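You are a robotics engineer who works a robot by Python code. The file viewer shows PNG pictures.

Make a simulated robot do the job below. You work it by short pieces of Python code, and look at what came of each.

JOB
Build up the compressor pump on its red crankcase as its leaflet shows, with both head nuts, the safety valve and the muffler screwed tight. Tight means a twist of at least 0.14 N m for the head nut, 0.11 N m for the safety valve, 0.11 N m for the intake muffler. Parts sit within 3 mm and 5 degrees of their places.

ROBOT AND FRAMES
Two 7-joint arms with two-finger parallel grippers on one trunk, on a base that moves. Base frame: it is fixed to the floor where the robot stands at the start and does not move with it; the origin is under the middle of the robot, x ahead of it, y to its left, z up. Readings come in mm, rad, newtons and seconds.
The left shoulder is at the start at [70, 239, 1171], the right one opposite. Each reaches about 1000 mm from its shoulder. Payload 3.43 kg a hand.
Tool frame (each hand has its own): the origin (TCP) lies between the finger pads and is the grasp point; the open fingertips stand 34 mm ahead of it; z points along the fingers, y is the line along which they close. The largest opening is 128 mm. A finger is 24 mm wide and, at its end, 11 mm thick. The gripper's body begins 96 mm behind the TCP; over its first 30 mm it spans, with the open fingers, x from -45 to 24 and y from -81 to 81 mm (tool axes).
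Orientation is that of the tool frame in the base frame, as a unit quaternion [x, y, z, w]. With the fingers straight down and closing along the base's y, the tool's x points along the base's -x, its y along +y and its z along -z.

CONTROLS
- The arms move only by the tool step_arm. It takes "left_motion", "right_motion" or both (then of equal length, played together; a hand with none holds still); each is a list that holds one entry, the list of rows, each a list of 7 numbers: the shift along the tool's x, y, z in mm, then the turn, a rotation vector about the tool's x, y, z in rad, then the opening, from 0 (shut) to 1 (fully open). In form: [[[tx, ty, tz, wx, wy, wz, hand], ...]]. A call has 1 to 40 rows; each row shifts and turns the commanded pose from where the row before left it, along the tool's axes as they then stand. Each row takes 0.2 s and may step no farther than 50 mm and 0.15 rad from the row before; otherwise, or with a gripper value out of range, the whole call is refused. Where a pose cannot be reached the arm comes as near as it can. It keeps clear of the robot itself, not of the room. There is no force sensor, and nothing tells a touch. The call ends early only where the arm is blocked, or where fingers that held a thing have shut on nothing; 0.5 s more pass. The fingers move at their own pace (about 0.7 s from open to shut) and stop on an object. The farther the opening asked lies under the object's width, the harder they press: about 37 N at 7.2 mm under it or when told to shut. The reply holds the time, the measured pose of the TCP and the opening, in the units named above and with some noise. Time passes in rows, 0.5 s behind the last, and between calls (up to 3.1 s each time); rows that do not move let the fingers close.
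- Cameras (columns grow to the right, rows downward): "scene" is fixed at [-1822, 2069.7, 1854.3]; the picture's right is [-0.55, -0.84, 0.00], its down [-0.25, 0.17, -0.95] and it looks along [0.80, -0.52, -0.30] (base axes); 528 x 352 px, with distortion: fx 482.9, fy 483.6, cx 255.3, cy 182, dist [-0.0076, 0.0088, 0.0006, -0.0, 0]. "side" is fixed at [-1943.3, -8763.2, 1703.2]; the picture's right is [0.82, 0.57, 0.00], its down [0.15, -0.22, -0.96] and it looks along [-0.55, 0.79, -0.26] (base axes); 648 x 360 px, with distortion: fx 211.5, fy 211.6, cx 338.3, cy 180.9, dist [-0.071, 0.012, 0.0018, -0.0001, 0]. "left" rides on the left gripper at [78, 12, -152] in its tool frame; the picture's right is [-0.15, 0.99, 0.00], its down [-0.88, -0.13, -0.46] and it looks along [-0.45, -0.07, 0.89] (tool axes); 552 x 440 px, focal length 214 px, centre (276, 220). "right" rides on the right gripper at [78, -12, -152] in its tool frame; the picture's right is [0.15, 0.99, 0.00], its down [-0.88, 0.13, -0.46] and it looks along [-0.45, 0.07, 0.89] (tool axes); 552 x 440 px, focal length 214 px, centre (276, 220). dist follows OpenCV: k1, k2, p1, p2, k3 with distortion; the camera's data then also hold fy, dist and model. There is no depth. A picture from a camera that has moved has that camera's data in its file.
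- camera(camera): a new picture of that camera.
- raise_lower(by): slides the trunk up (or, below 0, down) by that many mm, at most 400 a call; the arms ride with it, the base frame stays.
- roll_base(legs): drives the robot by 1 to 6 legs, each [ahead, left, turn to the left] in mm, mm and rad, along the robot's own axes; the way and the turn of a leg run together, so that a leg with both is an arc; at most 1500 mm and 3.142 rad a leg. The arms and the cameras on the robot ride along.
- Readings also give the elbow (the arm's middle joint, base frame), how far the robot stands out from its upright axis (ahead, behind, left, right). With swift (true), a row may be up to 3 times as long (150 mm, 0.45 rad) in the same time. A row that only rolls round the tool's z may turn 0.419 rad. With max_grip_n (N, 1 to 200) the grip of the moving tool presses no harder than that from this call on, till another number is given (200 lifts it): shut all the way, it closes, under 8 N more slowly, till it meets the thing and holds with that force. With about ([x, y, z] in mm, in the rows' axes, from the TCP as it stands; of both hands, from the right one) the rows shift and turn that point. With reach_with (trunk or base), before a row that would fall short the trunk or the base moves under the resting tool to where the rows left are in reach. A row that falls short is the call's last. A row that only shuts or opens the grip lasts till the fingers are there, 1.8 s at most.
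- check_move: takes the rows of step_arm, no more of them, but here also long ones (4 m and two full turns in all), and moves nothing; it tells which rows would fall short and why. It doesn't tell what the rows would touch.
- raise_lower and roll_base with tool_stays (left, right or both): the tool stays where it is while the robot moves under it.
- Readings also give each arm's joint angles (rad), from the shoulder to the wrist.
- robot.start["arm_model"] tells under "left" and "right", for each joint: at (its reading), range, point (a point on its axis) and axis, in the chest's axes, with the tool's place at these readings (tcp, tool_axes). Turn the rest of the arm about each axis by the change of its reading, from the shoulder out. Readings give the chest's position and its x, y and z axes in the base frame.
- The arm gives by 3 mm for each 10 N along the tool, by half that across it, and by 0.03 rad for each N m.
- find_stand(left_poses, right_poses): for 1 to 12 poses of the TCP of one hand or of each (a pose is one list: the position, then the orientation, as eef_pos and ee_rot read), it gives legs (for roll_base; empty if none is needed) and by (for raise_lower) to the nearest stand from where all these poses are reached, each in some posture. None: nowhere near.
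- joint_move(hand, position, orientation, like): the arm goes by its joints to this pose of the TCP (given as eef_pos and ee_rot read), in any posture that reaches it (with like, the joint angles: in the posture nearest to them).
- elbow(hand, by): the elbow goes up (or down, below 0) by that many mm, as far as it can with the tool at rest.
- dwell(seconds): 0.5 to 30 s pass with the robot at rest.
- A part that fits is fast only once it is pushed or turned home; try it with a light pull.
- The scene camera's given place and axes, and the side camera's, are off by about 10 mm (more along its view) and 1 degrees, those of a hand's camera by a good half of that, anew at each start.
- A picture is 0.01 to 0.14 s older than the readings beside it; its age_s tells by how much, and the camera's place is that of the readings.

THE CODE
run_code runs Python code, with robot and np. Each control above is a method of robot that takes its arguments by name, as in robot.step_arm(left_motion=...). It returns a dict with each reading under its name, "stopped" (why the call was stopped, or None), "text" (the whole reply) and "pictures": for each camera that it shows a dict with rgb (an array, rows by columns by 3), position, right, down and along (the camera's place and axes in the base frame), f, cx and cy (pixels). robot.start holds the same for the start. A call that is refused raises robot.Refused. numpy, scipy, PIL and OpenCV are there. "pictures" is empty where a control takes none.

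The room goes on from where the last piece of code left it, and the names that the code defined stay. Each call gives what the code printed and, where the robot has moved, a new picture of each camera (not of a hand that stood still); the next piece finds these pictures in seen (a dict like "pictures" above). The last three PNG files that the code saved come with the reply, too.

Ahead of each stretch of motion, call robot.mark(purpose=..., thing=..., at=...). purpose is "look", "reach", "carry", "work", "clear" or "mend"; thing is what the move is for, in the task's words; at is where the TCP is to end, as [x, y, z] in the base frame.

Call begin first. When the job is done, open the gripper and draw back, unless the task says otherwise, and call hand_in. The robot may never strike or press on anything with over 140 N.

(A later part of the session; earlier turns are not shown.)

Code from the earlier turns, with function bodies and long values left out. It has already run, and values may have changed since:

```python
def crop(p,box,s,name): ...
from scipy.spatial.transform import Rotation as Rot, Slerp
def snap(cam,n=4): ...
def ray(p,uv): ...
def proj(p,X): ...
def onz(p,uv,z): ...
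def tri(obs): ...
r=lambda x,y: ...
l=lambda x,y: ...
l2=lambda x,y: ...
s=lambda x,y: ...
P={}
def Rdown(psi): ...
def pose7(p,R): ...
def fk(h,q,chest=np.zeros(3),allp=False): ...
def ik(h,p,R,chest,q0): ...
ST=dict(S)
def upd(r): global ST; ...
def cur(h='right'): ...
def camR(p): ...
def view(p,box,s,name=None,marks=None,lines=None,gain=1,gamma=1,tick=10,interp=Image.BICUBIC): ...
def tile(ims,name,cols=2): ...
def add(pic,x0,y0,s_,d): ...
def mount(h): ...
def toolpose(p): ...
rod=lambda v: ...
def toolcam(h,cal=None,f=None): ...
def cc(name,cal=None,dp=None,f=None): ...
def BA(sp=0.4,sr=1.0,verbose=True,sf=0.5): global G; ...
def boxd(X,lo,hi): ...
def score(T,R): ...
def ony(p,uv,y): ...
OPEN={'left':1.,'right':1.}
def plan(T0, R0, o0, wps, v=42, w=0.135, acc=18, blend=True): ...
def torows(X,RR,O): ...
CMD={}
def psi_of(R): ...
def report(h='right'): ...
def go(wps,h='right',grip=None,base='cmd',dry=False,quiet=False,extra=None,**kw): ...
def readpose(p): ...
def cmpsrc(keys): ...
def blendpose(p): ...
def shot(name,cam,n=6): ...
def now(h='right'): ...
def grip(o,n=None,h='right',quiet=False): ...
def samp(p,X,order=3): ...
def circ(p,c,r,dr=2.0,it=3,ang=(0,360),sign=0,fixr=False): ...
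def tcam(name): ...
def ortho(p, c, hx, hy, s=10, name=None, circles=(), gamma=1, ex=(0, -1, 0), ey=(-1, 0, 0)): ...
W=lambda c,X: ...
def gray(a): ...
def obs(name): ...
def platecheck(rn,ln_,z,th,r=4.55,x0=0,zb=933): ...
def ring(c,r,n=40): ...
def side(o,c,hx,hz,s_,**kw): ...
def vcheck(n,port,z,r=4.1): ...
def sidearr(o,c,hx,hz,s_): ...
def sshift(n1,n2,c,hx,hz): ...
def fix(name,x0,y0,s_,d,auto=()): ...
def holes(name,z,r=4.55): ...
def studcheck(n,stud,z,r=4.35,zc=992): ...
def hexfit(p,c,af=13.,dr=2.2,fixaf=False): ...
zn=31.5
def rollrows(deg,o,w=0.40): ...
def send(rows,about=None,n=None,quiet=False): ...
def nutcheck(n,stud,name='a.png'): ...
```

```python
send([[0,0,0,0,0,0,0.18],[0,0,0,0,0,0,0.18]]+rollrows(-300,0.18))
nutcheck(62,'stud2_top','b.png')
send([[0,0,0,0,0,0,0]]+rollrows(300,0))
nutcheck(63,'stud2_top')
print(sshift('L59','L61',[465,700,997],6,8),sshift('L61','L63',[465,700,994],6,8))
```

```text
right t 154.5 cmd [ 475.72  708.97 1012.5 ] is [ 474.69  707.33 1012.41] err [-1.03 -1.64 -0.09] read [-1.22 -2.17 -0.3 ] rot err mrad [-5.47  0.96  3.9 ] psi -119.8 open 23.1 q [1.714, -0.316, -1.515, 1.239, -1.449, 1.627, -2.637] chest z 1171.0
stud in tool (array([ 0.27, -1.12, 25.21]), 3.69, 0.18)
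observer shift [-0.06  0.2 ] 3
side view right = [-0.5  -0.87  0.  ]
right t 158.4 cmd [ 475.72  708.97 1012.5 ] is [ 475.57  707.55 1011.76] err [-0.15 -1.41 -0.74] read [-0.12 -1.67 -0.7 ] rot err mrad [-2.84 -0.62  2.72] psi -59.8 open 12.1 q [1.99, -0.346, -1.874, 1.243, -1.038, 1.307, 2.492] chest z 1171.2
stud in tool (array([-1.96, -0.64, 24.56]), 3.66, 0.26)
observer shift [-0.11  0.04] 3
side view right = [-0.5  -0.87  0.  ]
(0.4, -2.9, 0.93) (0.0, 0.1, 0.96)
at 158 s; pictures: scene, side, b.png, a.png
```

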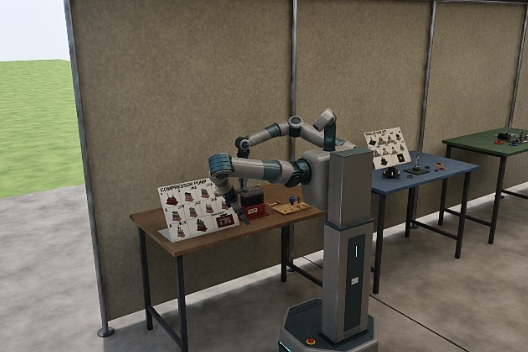

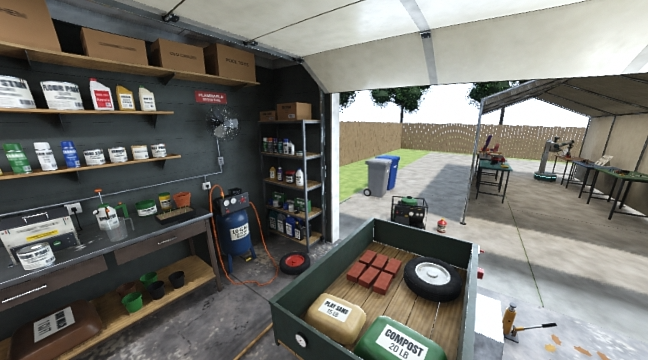

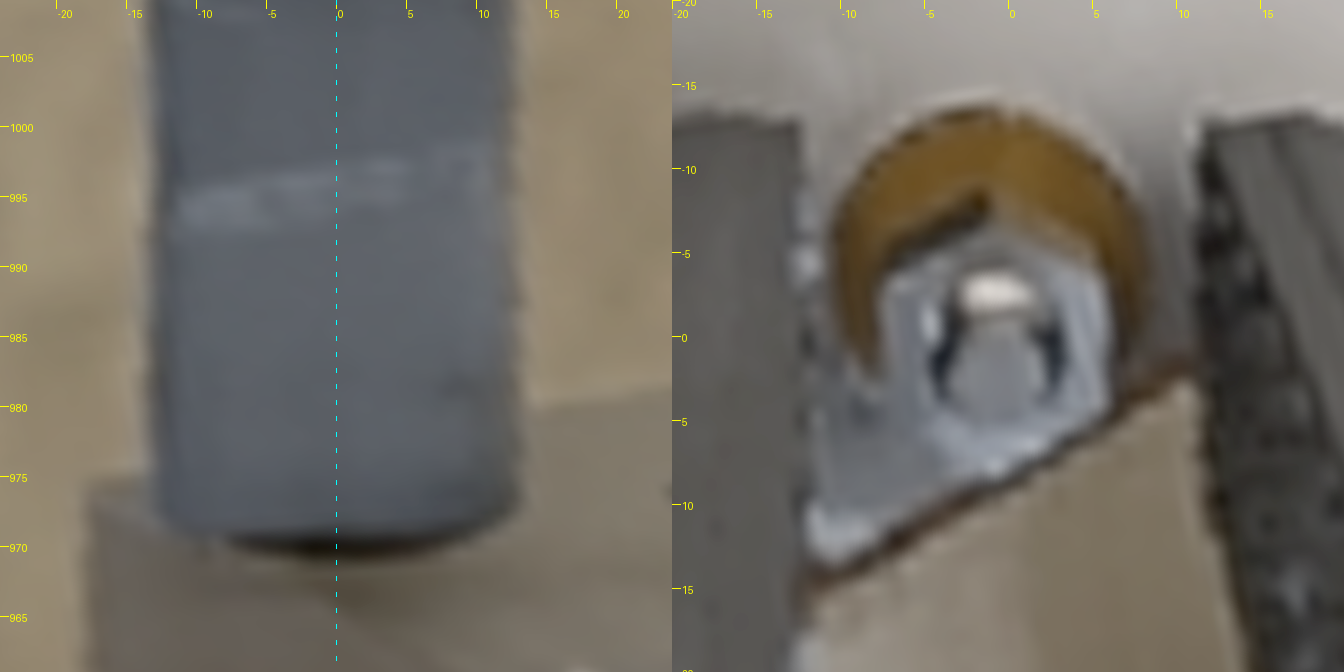

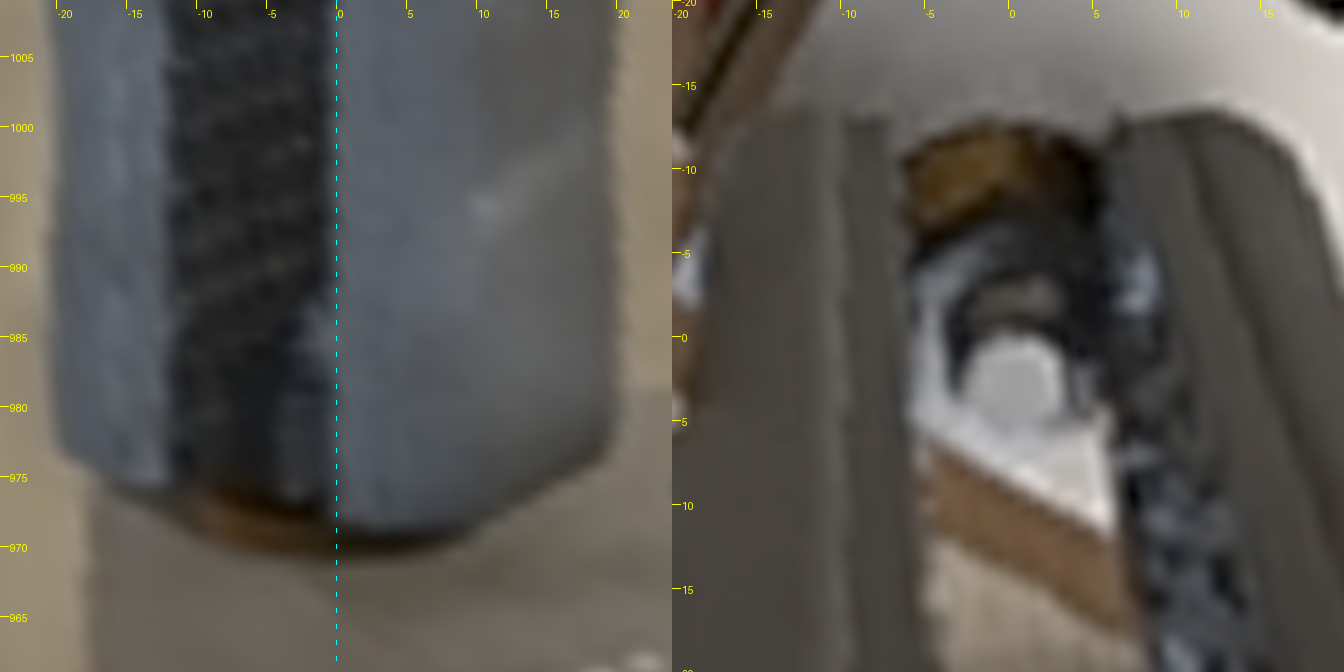

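```python
send([[0,0,0,0,0,0,0.18],[0,0,0,0,0,0,0.18]]+rollrows(-300,0.18))
nutcheck(64,'stud2_top','b.png')
first=True
for seg in(135,85,80):
    send(([[0,0,0,0,0,0,0]] if first else [])+rollrows(seg,0));first=False
    lag=Rot.from_matrix(now()[1]@CMD['right'][1].T).as_rotvec()[2]
    if ST['right_opening']>12.6 or lag>0.012: break
nutcheck(65,'stud2_top')
```

```text
right t 162.5 cmd [ 475.72  708.97 1012.5 ] is [ 474.06  707.15 1012.52] err [-1.66 -1.82  0.02] read [-1.52 -1.97 -0.1 ] rot err mrad [-2.15 -1.19  2.82] psi -119.8 open 23.1 q [1.71, -0.312, -1.51, 1.246, -1.457, 1.628, -2.634] chest z 1171.2
stud in tool (array([-1.24,  0.28, 25.32]), 3.54, 0.33)
observer shift [-0.11  0.18] 3
side view right = [-0.5  -0.87  0.  ]
right t 165.0 cmd [ 475.72  708.97 1012.5 ] is [ 475.3   707.96 1013.23] err [-0.42 -1.01  0.73] read [-0.62 -1.37  0.9 ] rot err mrad [0.91 0.26 3.72] psi 105.2 open 12.3 q [1.792, -0.312, -1.616, 1.241, -1.337, 1.529, -0.298] chest z 1170.7
right t 166.6 cmd [ 475.72  708.97 1012.5 ] is [ 475.91  707.66 1013.13] err [ 0.18 -1.31  0.63] read [-0.12 -1.67  0.6 ] rot err mrad [-0.83 -3.74 -3.04] psi 19.8 open 12.3 q [1.885, -0.321, -1.735, 1.246, -1.208, 1.424, 1.162] chest z 1170.3
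right t 168.1 cmd [ 475.72  708.97 1012.5 ] is [ 475.25  707.58 1012.14] err [-0.47 -1.39 -0.36] read [-0.62 -1.27 -0.9 ] rot err mrad [-4.61 -4.32  4.  ] psi -59.8 open 12.3 q [1.993, -0.346, -1.874, 1.246, -1.04, 1.306, 2.494] chest z 1170.3
stud in tool (array([-1.24,  0.03, 24.94]), 2.95, 0.14)
observer shift [0.07 0.11] 3
side view right = [-0.5  -0.87  0.  ]
at 168 s; pictures: scene, side, b.png, a.png
```

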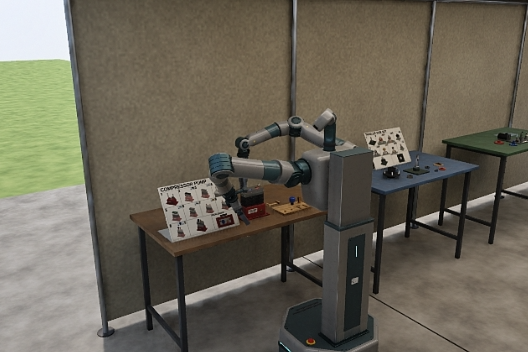

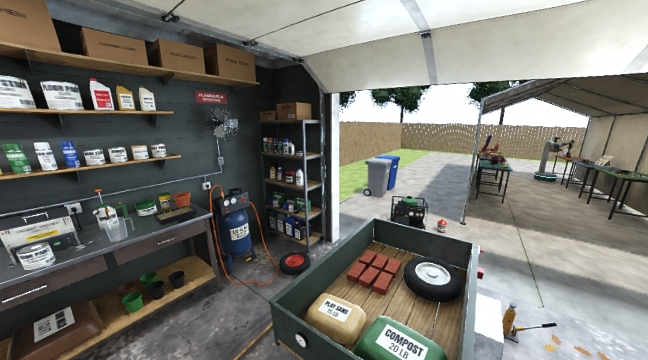

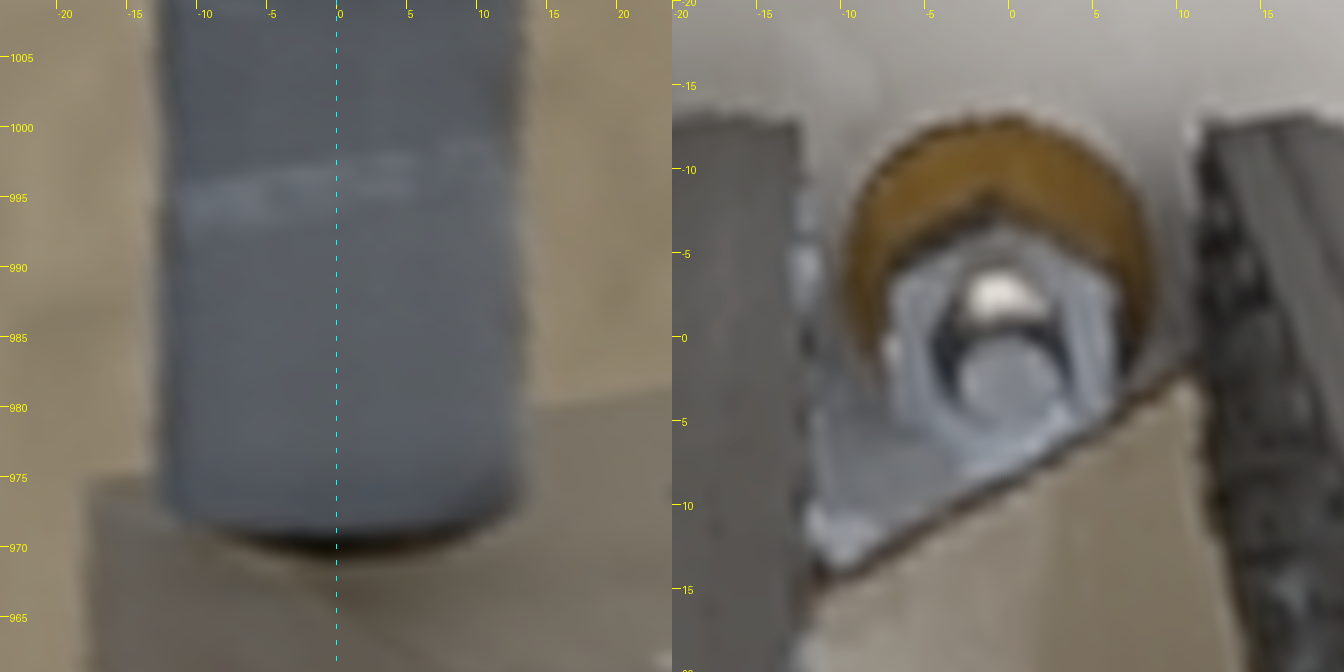

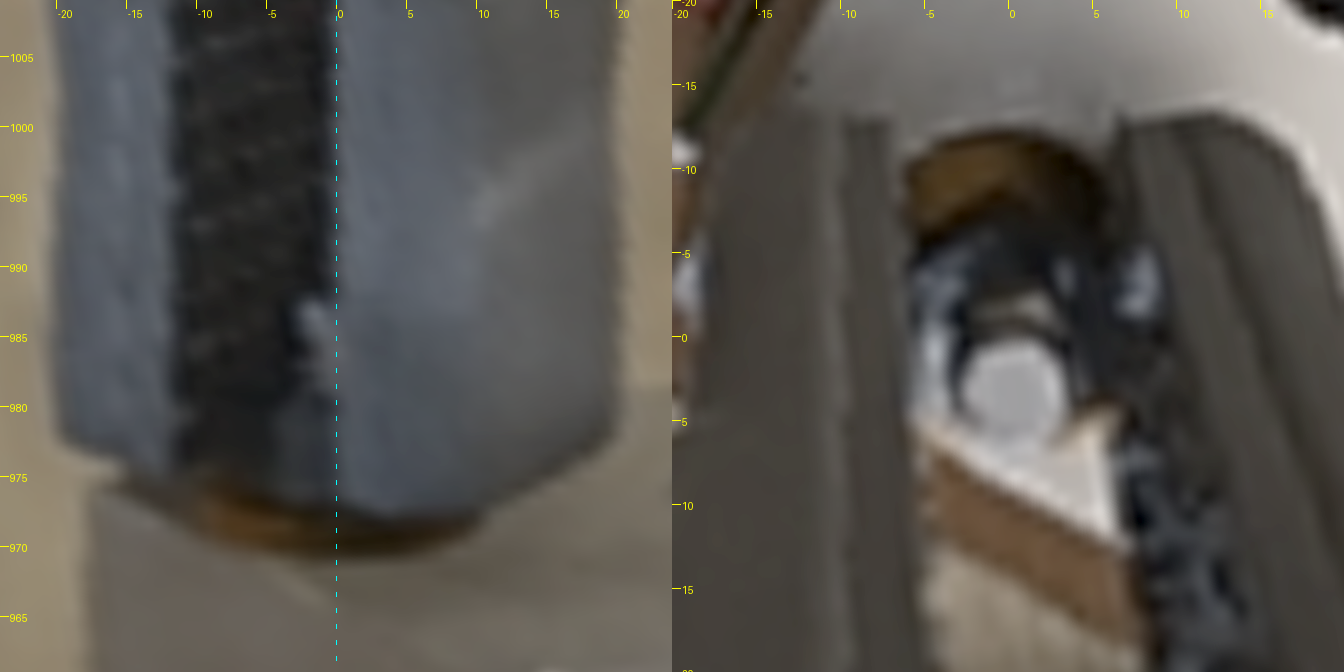

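```python
send([[0,0,0,0,0,0,0.18],[0,0,0.7,0,0,0,0.18]]+rollrows(-300,0.18))
nutcheck(66,'stud2_top','b.png')
def tighten(segs,o0=12.6,close=True,o=0):
    tot=0
    for seg in segs:
        r=send(([[0,0,0,0,0,0,o]] if close else [])+rollrows(seg,o,0.3));close=False;tot+=seg
        lag=Rot.from_matrix(now()[1]@CMD['right'][1].T).as_rotvec()[2]
        if ST['right_opening']>o0 or lag>0.012 or r['stopped']: print('resists after',tot);break
tighten((50,50,50,50,50,50))
nutcheck(67,'stud2_top')
```

```text
right t 172.2 cmd [ 475.72  708.97 1011.8 ] is [ 473.84  707.2  1012.33] err [-1.88 -1.77  0.53] read [-1.82 -1.97  0.5 ] rot err mrad [ 0.44  2.98 -0.42] psi -120.0 open 23.3 q [1.709, -0.311, -1.51, 1.246, -1.454, 1.625, -2.628] chest z 1170.5
stud in tool (array([-2.38, -1.09, 25.13]), 3.56, 0.19)
observer shift [-0.09  0.19] 3
side view right = [-0.5  -0.87  0.  ]
right t 174.7 cmd [ 475.72  708.97 1011.8 ] is [ 474.28  706.32 1011.48] err [-1.44 -2.65 -0.32] read [-1.42 -3.07 -0.6 ] rot err mrad [-1.25 -2.25  2.09] psi -169.9 open 12.2 q [1.731, -0.311, -1.541, 1.25, -1.426, 1.599, -1.763] chest z 1170.5
right t 176.5 cmd [ 475.72  708.97 1011.8 ] is [ 474.52  706.95 1011.47] err [-1.2  -2.02 -0.33] read [-1.32 -2.77 -0.8 ] rot err mrad [-1.   -1.08  1.85] psi 140.1 open 12.2 q [1.758, -0.311, -1.574, 1.246, -1.386, 1.567, -0.895] chest z 1170.5
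right t 177.9 cmd [ 475.72  708.97 1011.8 ] is [ 474.97  706.76 1011.03] err [-0.75 -2.21 -0.77] read [-0.92 -2.77 -0.9 ] rot err mrad [0.83 4.89 4.71] psi 90.3 open 12.2 q [1.803, -0.311, -1.635, 1.243, -1.318, 1.511, -0.04] chest z 1171.0
right t 179.4 cmd [ 475.72  708.97 1011.8 ] is [ 475.31  707.61 1011.54] err [-0.41 -1.36 -0.26] read [-0.72 -1.67 -0.2 ] rot err mrad [-2.21  1.65  4.46] psi 40.3 open 12.2 q [1.848, -0.316, -1.693, 1.244, -1.253, 1.459, 0.815] chest z 1171.0
right t 181.2 cmd [ 475.72  708.97 1011.8 ] is [ 475.52  707.58 1011.74] err [-0.2  -1.38 -0.06] read [-0.62 -1.97 -0.2 ] rot err mrad [3.42 2.88 8.04] psi -9.5 open 12.2 q [1.904, -0.323, -1.765, 1.244, -1.169, 1.396, 1.662] chest z 1171.0
right t 182.6 cmd [ 475.72  708.97 1011.8 ] is [ 475.08  707.2  1012.13] err [-0.64 -1.77  0.33] read [-0.82 -1.97  0.4 ] rot err mrad [1.02 2.64 4.01] psi -59.8 open 13.7 q [1.976, -0.342, -1.855, 1.241, -1.059, 1.319, 2.498] chest z 1171.0
resists after 300
stud in tool (array([-1.04, -0.23, 24.93]), 3.85, 0.22)
observer shift [-0.03  0.29] 3
side view right = [-0.5  -0.87  0.  ]
at 183 s; pictures: scene, side, b.png, a.png
```

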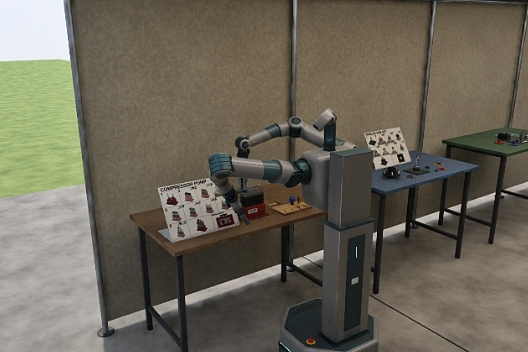

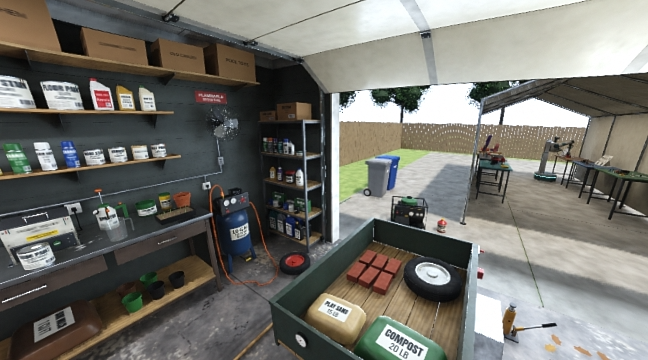

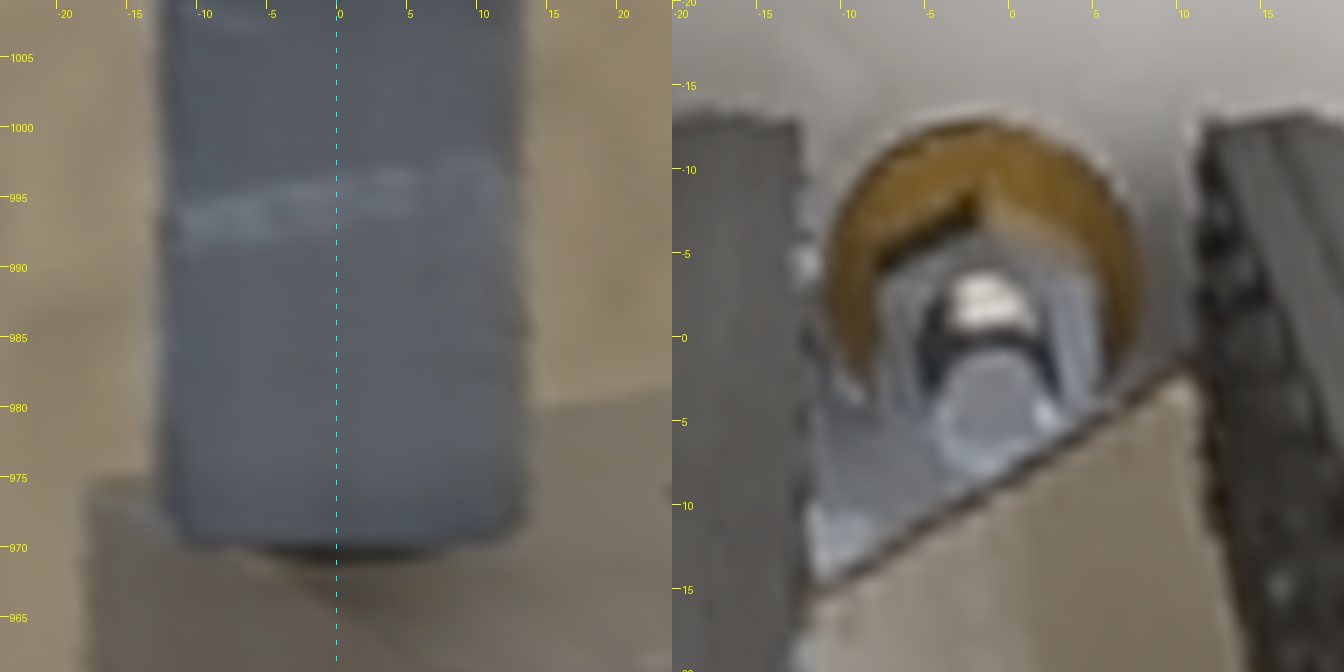

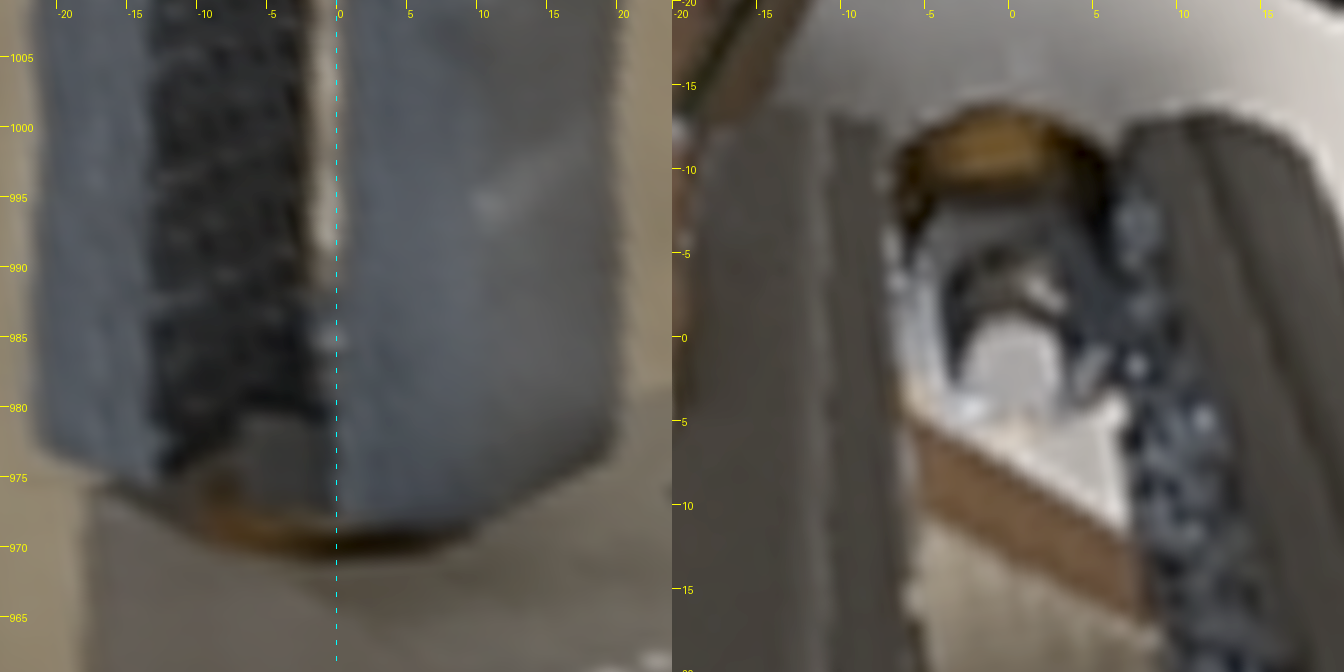

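```python
robot.mark(purpose='clear',thing='head nut',at=[475,708,1045])
grip(0.18,quiet=True)
T=CMD['right'][0]
go([(np.r_[T[:2],1034],None,None,25),([473,700,1045],Rdown(-55),None)],quiet=True)
R1n=Rdown(105);n1=np.array([402.8,353.9,820.3]);tg1=n1-4.5*R1n[:,0]+0.7*R1n[:,1]
robot.mark(purpose='reach',thing='second head nut',at=[float(tg1[0]),float(tg1[1]),851.5])
go([([440,540,1045],Rdown(20),None),(np.r_[tg1[:2]+[2,20],950],Rdown(98),0.17),(np.r_[tg1[:2]+[1,2],880],R1n,0.17)])
R68=shot('R68','right');L68=shot('L68','left')
c=cc('R68');a=hexfit(c,circ(c,n1,4,dr=2.5,sign=1)[0]);print(a,c['R'].T@(a[0]-c['T']))
tile([view(c,(215,130,365,280),5,gamma=0.8),ortho(tcam('R68'),[0,0,c['T'][2]-820.5],25,25,15,ex=(0,1,0),ey=(-1,0,0))],'a.png')
side(obs('L68'),[468,652,975],80,30,8,gamma=0.7).save('b.png')
```

```text
right t 190.4 cmd [405.64 351.73 880.  ] is [404.81 348.84 880.5 ] err [-0.83 -2.89  0.5 ] read [-0.74 -3.33  0.5 ] rot err mrad [-0.71 -3.1   4.21] psi 105.2 open 22.6 q [1.642, 0.525, -1.826, 2.267, -1.669, 1.365, -0.098] chest z 1169.7
(array([401.87, 354.  , 820.3 ]), np.float64(26.7), np.float64(13.0), 0.2) [ 5.84 -1.65 60.18]
observer shift [0.07 0.33] 3
side view right = [-0.63 -0.78  0.  ]
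at 190 s; pictures: scene, right, side, a.png, b.png
```

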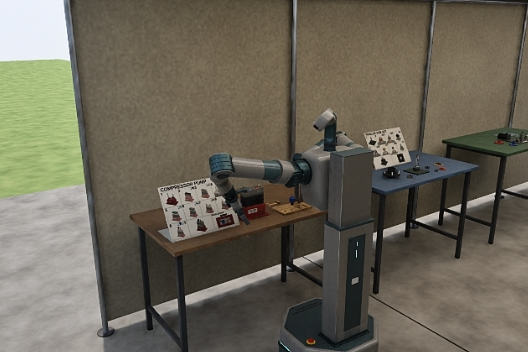

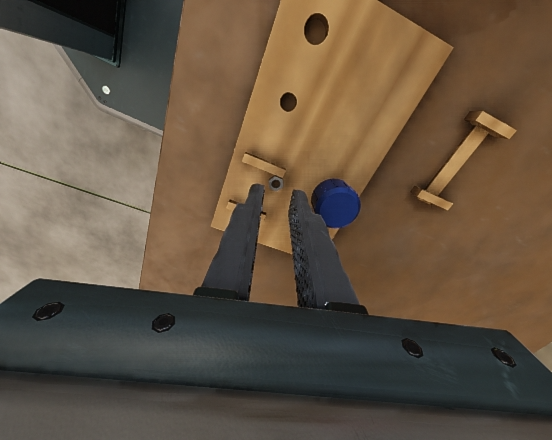

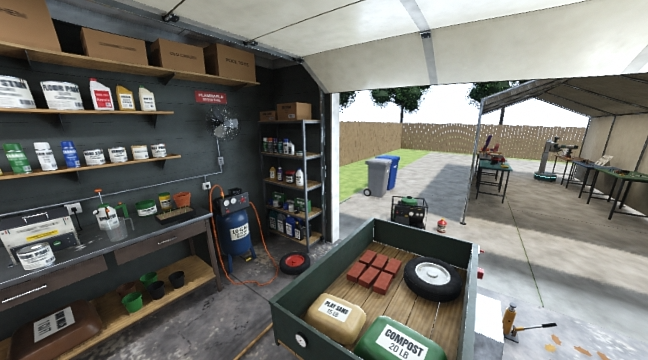

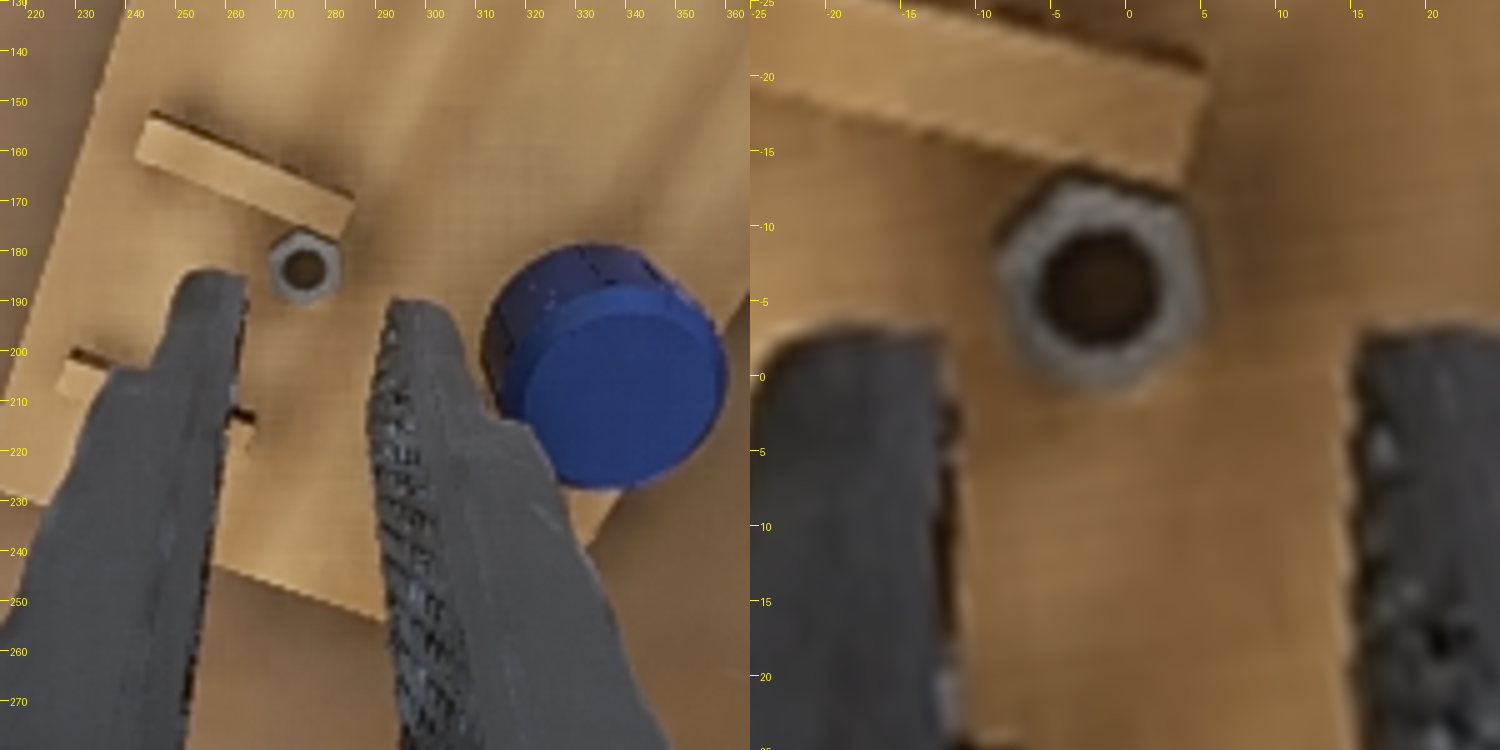

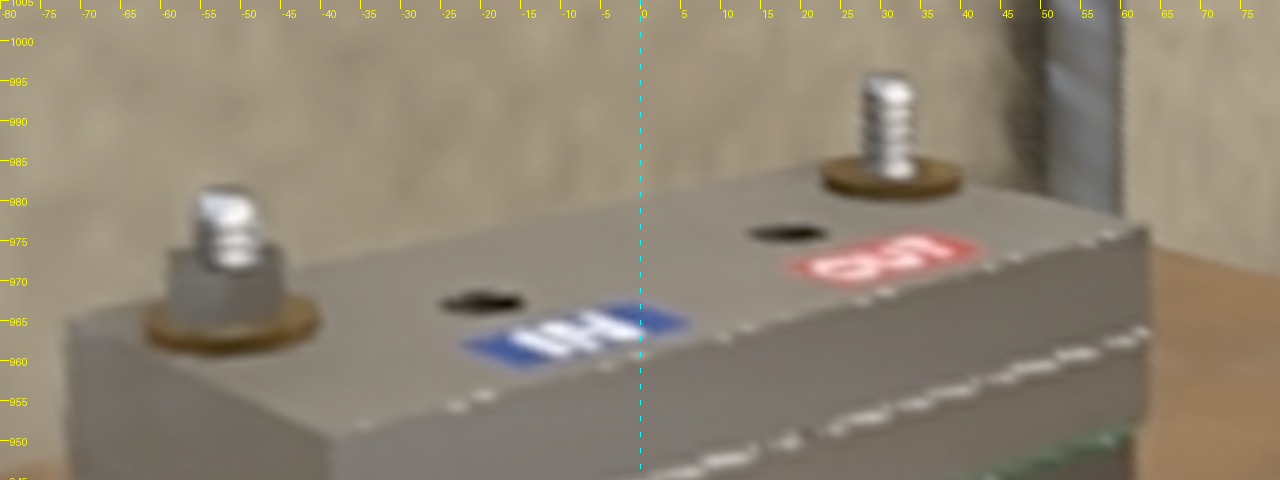

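```python
T=CMD['right'][0]+R1n@[0.4,-1.5,0]
go([(np.r_[T[:2],861],None,None,10),(np.r_[T[:2],850.6],None,None,4)])
R69=shot('R69','right');t=tcam('R69');z=cc('R69')['T'][2]-820.3;a=hexfit(t,circ(t,[4.5,-0.5,z],4,dr=3,sign=1)[0]);print(a)
if a[3]<0.35 and 3.0<a[0][0]<7 and abs(a[0][1])<2 and z<33: grip([0.12,0.0],37)
R70=shot('R70','right');t=tcam('R70');a=hexfit(t,circ(t,[4,0,z],4,dr=3,sign=1)[0]);print(a,circ(t,a[0],4,dr=1.5,sign=1))
tile([view(R69,(245,165,310,230),10,gamma=0.8),view(R70,(245,165,310,230),10,gamma=0.8)],'c.png')
```

```text
right t 192.2 cmd [404.09 351.73 850.6 ] is [402.92 350.25 851.73] err [-1.17 -1.49  1.13] read [-1.39 -2.13  1.1 ] rot err mrad [-0.91 -3.02  4.41] psi 105.3 open 22.6 q [1.588, 0.517, -1.855, 2.255, -1.74, 1.351, -0.089] chest z 1169.7
(array([ 4.09, -0.28, 31.43]), np.float64(15.0), np.float64(13.11), 0.11)
right t 193.2 cmd [404.09 351.73 850.6 ] is [403.94 350.   851.49] err [-0.14 -1.73  0.89] read [-0.29 -1.93  0.6 ] rot err mrad [-2.77  1.93  3.98] psi 105.2 open 12.3 q [1.588, 0.517, -1.855, 2.251, -1.737, 1.351, -0.093] chest z 1169.7
(array([ 3.04,  0.47, 31.43]), np.float64(24.2), np.float64(13.26), 0.29) (array([ 3.09,  0.34, 31.43]), 4.35, 0.08)
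at 193 s; pictures: scene, right, side, c.png
```

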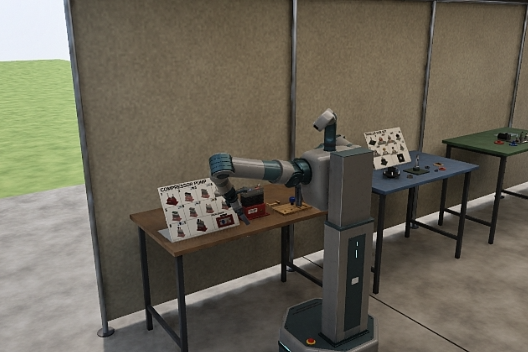

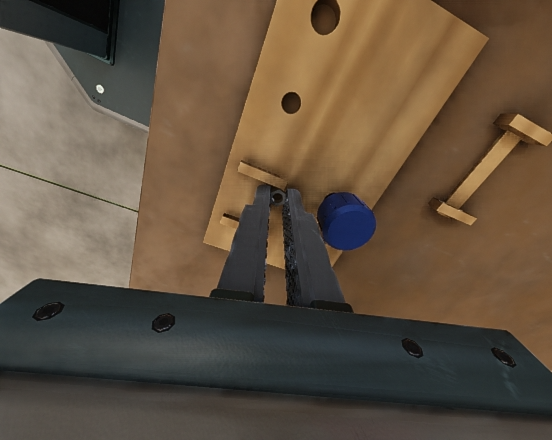

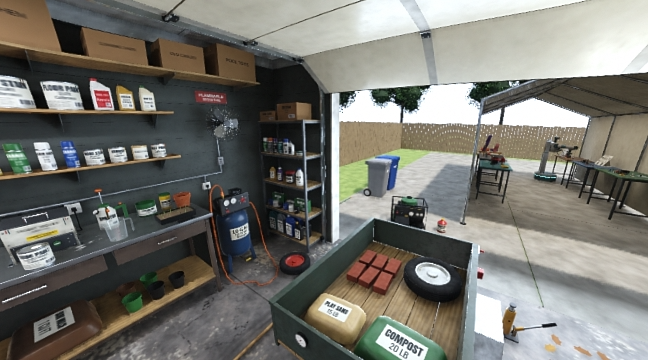

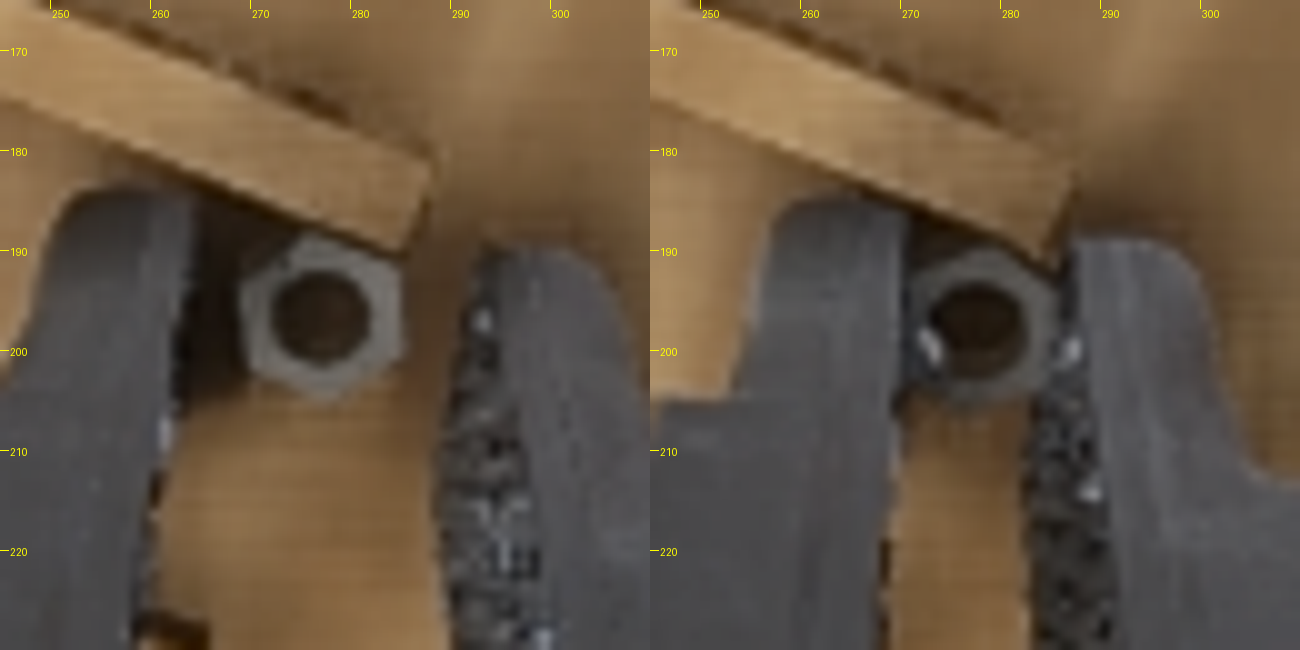

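```python
P['stud1']=np.array([478.3,598.8,987.2])
tg=np.r_[P['stud1'][:2]-Rdown(245)[:2,0]*3.1+[0.9,1.2],1028.5]
robot.mark(purpose='carry',thing='second head nut',at=[float(tg[0]),float(tg[1]),1016])
T=CMD['right'][0]
go([(T+[0,-1.5,12],None,None,10),(T+[0,0,65],None,None),([425,440,1010],Rdown(170),None),([455,530,1052],Rdown(218),None),(tg+[-2,-9,17],Rdown(243),None),(tg,Rdown(245),None,12)])
R71=shot('R71','right');L71=shot('L71','left')
def studcheck(n,stud,z,r=4.35,zc=992,x0=0):
    t=tcam('R%d'%n);a=circ(t,[x0,0,z],r,dr=2.0);c=cc('R%d'%n);print(a,W(c,a[0]),P[stud],'stud in tool',c['R'].T@(P[stud]-c['T']))
    tile([side(obs('L%d'%n),np.r_[P[stud][:2],zc],26,26,14,gamma=0.8),view(c,(250,170,302,222),14,gamma=0.8,marks=[proj(c,P[stud])])],'a.png')
    return a
a=studcheck(71,'stud1',zn,4.1,x0=3.1)
```

```text
right t 198.7 cmd [ 480.51  602.81 1028.5 ] is [ 480.51  600.35 1030.05] err [-0.   -2.46  1.55] read [-0.31 -2.61  1.5 ] rot err mrad [ 1.1  -3.3   4.13] psi -114.8 open 12.3 q [1.738, -0.052, -1.504, 1.56, -1.41, 1.625, -2.665] chest z 1169.5
(array([ 4.16,  0.03, 31.5 ]), 3.39, 0.22) [478.84 596.62 998.54] [478.3 598.8 987.2] stud in tool [ 2.43  1.47 42.85]
observer shift [-0.04  0.34] 3
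side view right = [-0.7  -0.71  0.  ]
at 199 s; pictures: scene, right, side, a.png
```

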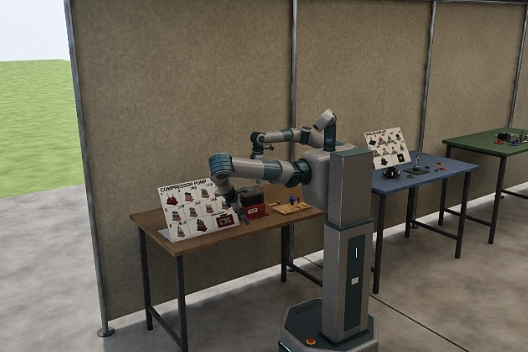

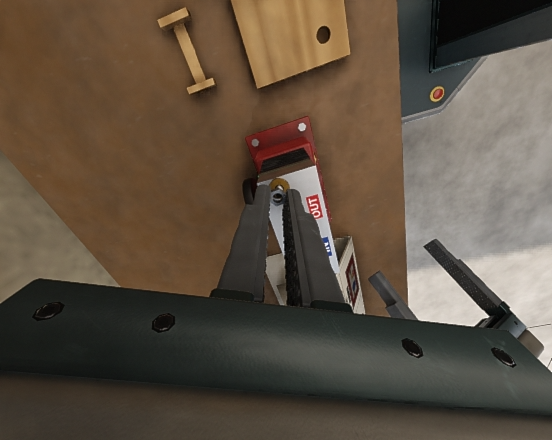

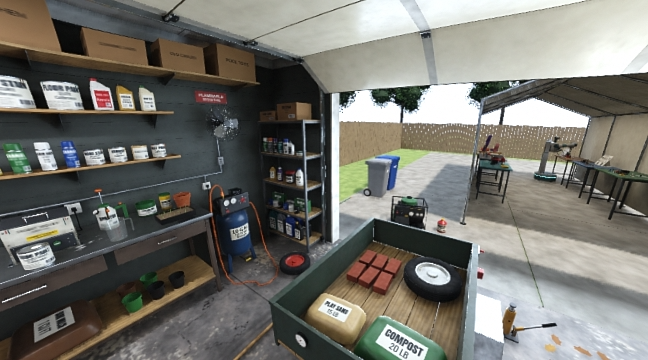

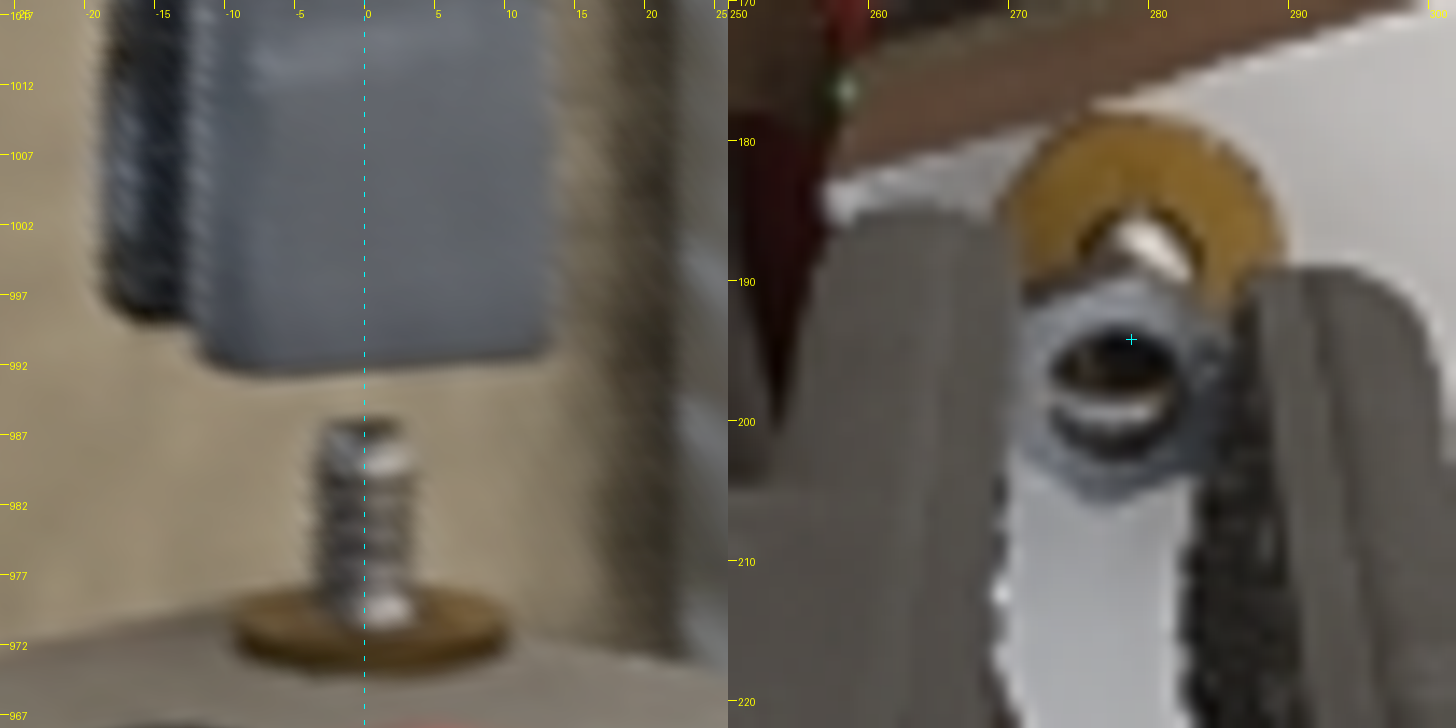

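```python
T=CMD['right'][0]+Rdown(245)@[-0.1,1.25,0]
go([(np.r_[T[:2],1025],None,None,2.5),(np.r_[T[:2],1012],None,None,2.5)])
R72=shot('R72','right');L72=shot('L72','left');a=studcheck(72,'stud1',zn,4.1,x0=3.1)
```

```text
right t 200.5 cmd [ 479.42  603.43 1012.  ] is [ 479.79  602.99 1014.3 ] err [ 0.37 -0.44  2.3 ] read [ 0.78 -0.53  2.2 ] rot err mrad [ 3.42 -2.58  2.13] psi -114.9 open 12.3 q [1.717, -0.052, -1.52, 1.571, -1.433, 1.607, -2.655] chest z 1168.6
(array([ 1.74,  0.33, 31.5 ]), 2.91, 0.07) [478.85 601.66 982.79] [478.3 598.8 987.2] stud in tool [ 4.54 -0.39 27.08]
observer shift [-0.09  0.09] 3
side view right = [-0.7  -0.71  0.  ]
at 200 s; pictures: scene, right, side, a.png
```

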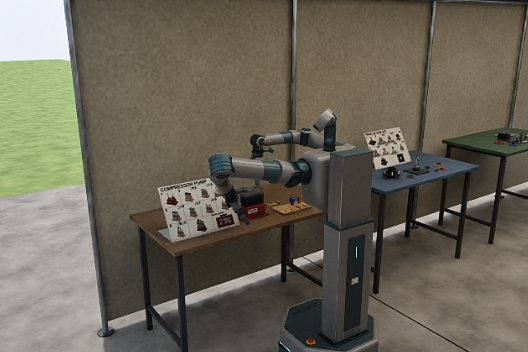

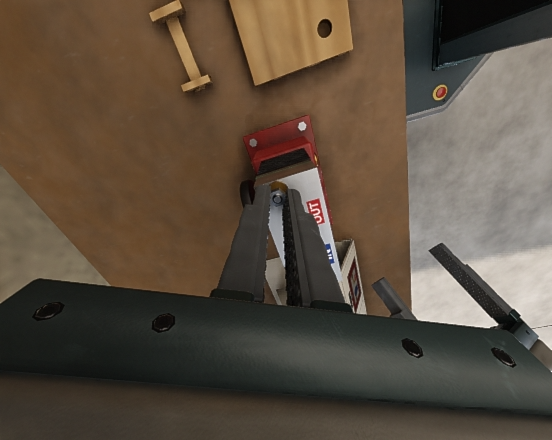

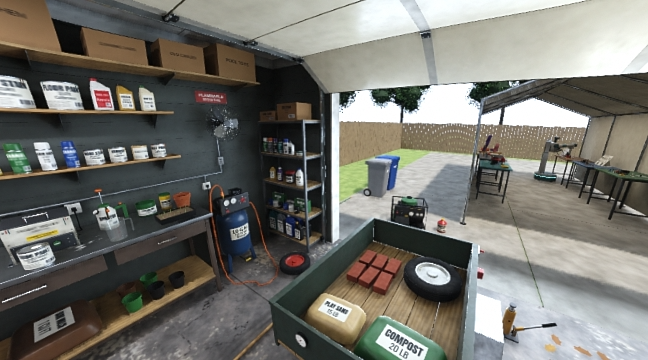

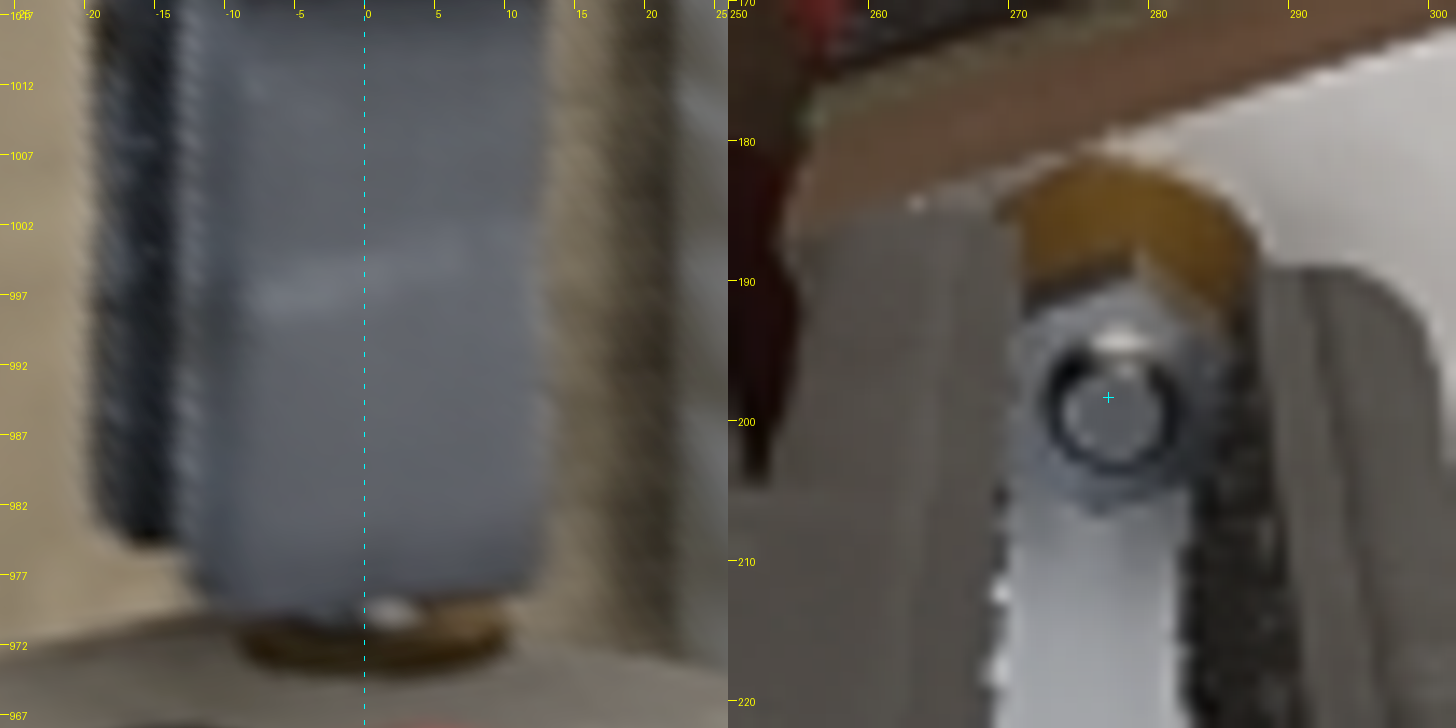

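```python
robot.mark(purpose='work',thing='second head nut',at=[478.3,599,1012])
send([[0,0,2.2,0,0,0,0]]+rollrows(300,0,0.33),about=[3.5,0,0])
nutcheck(73,'stud1','b.png')
```

```text
right t 204.7 cmd [ 475.93  603.12 1009.8 ] is [ 476.18  602.76 1012.75] err [ 0.25 -0.36  2.95] read [ 0.27 -0.32  2.8 ] rot err mrad [ 5.54 -5.31  9.56] psi -54.5 open 12.3 q [2.08, -0.115, -1.955, 1.583, -1.031, 1.168, 2.433] chest z 1168.9
stud in tool (array([ 2.1 , -0.19, 25.55]), 4.04, 0.25)
observer shift [0.02 0.24] 3
side view right = [-0.7  -0.71  0.  ]
at 205 s; pictures: scene, right, side, b.png
```

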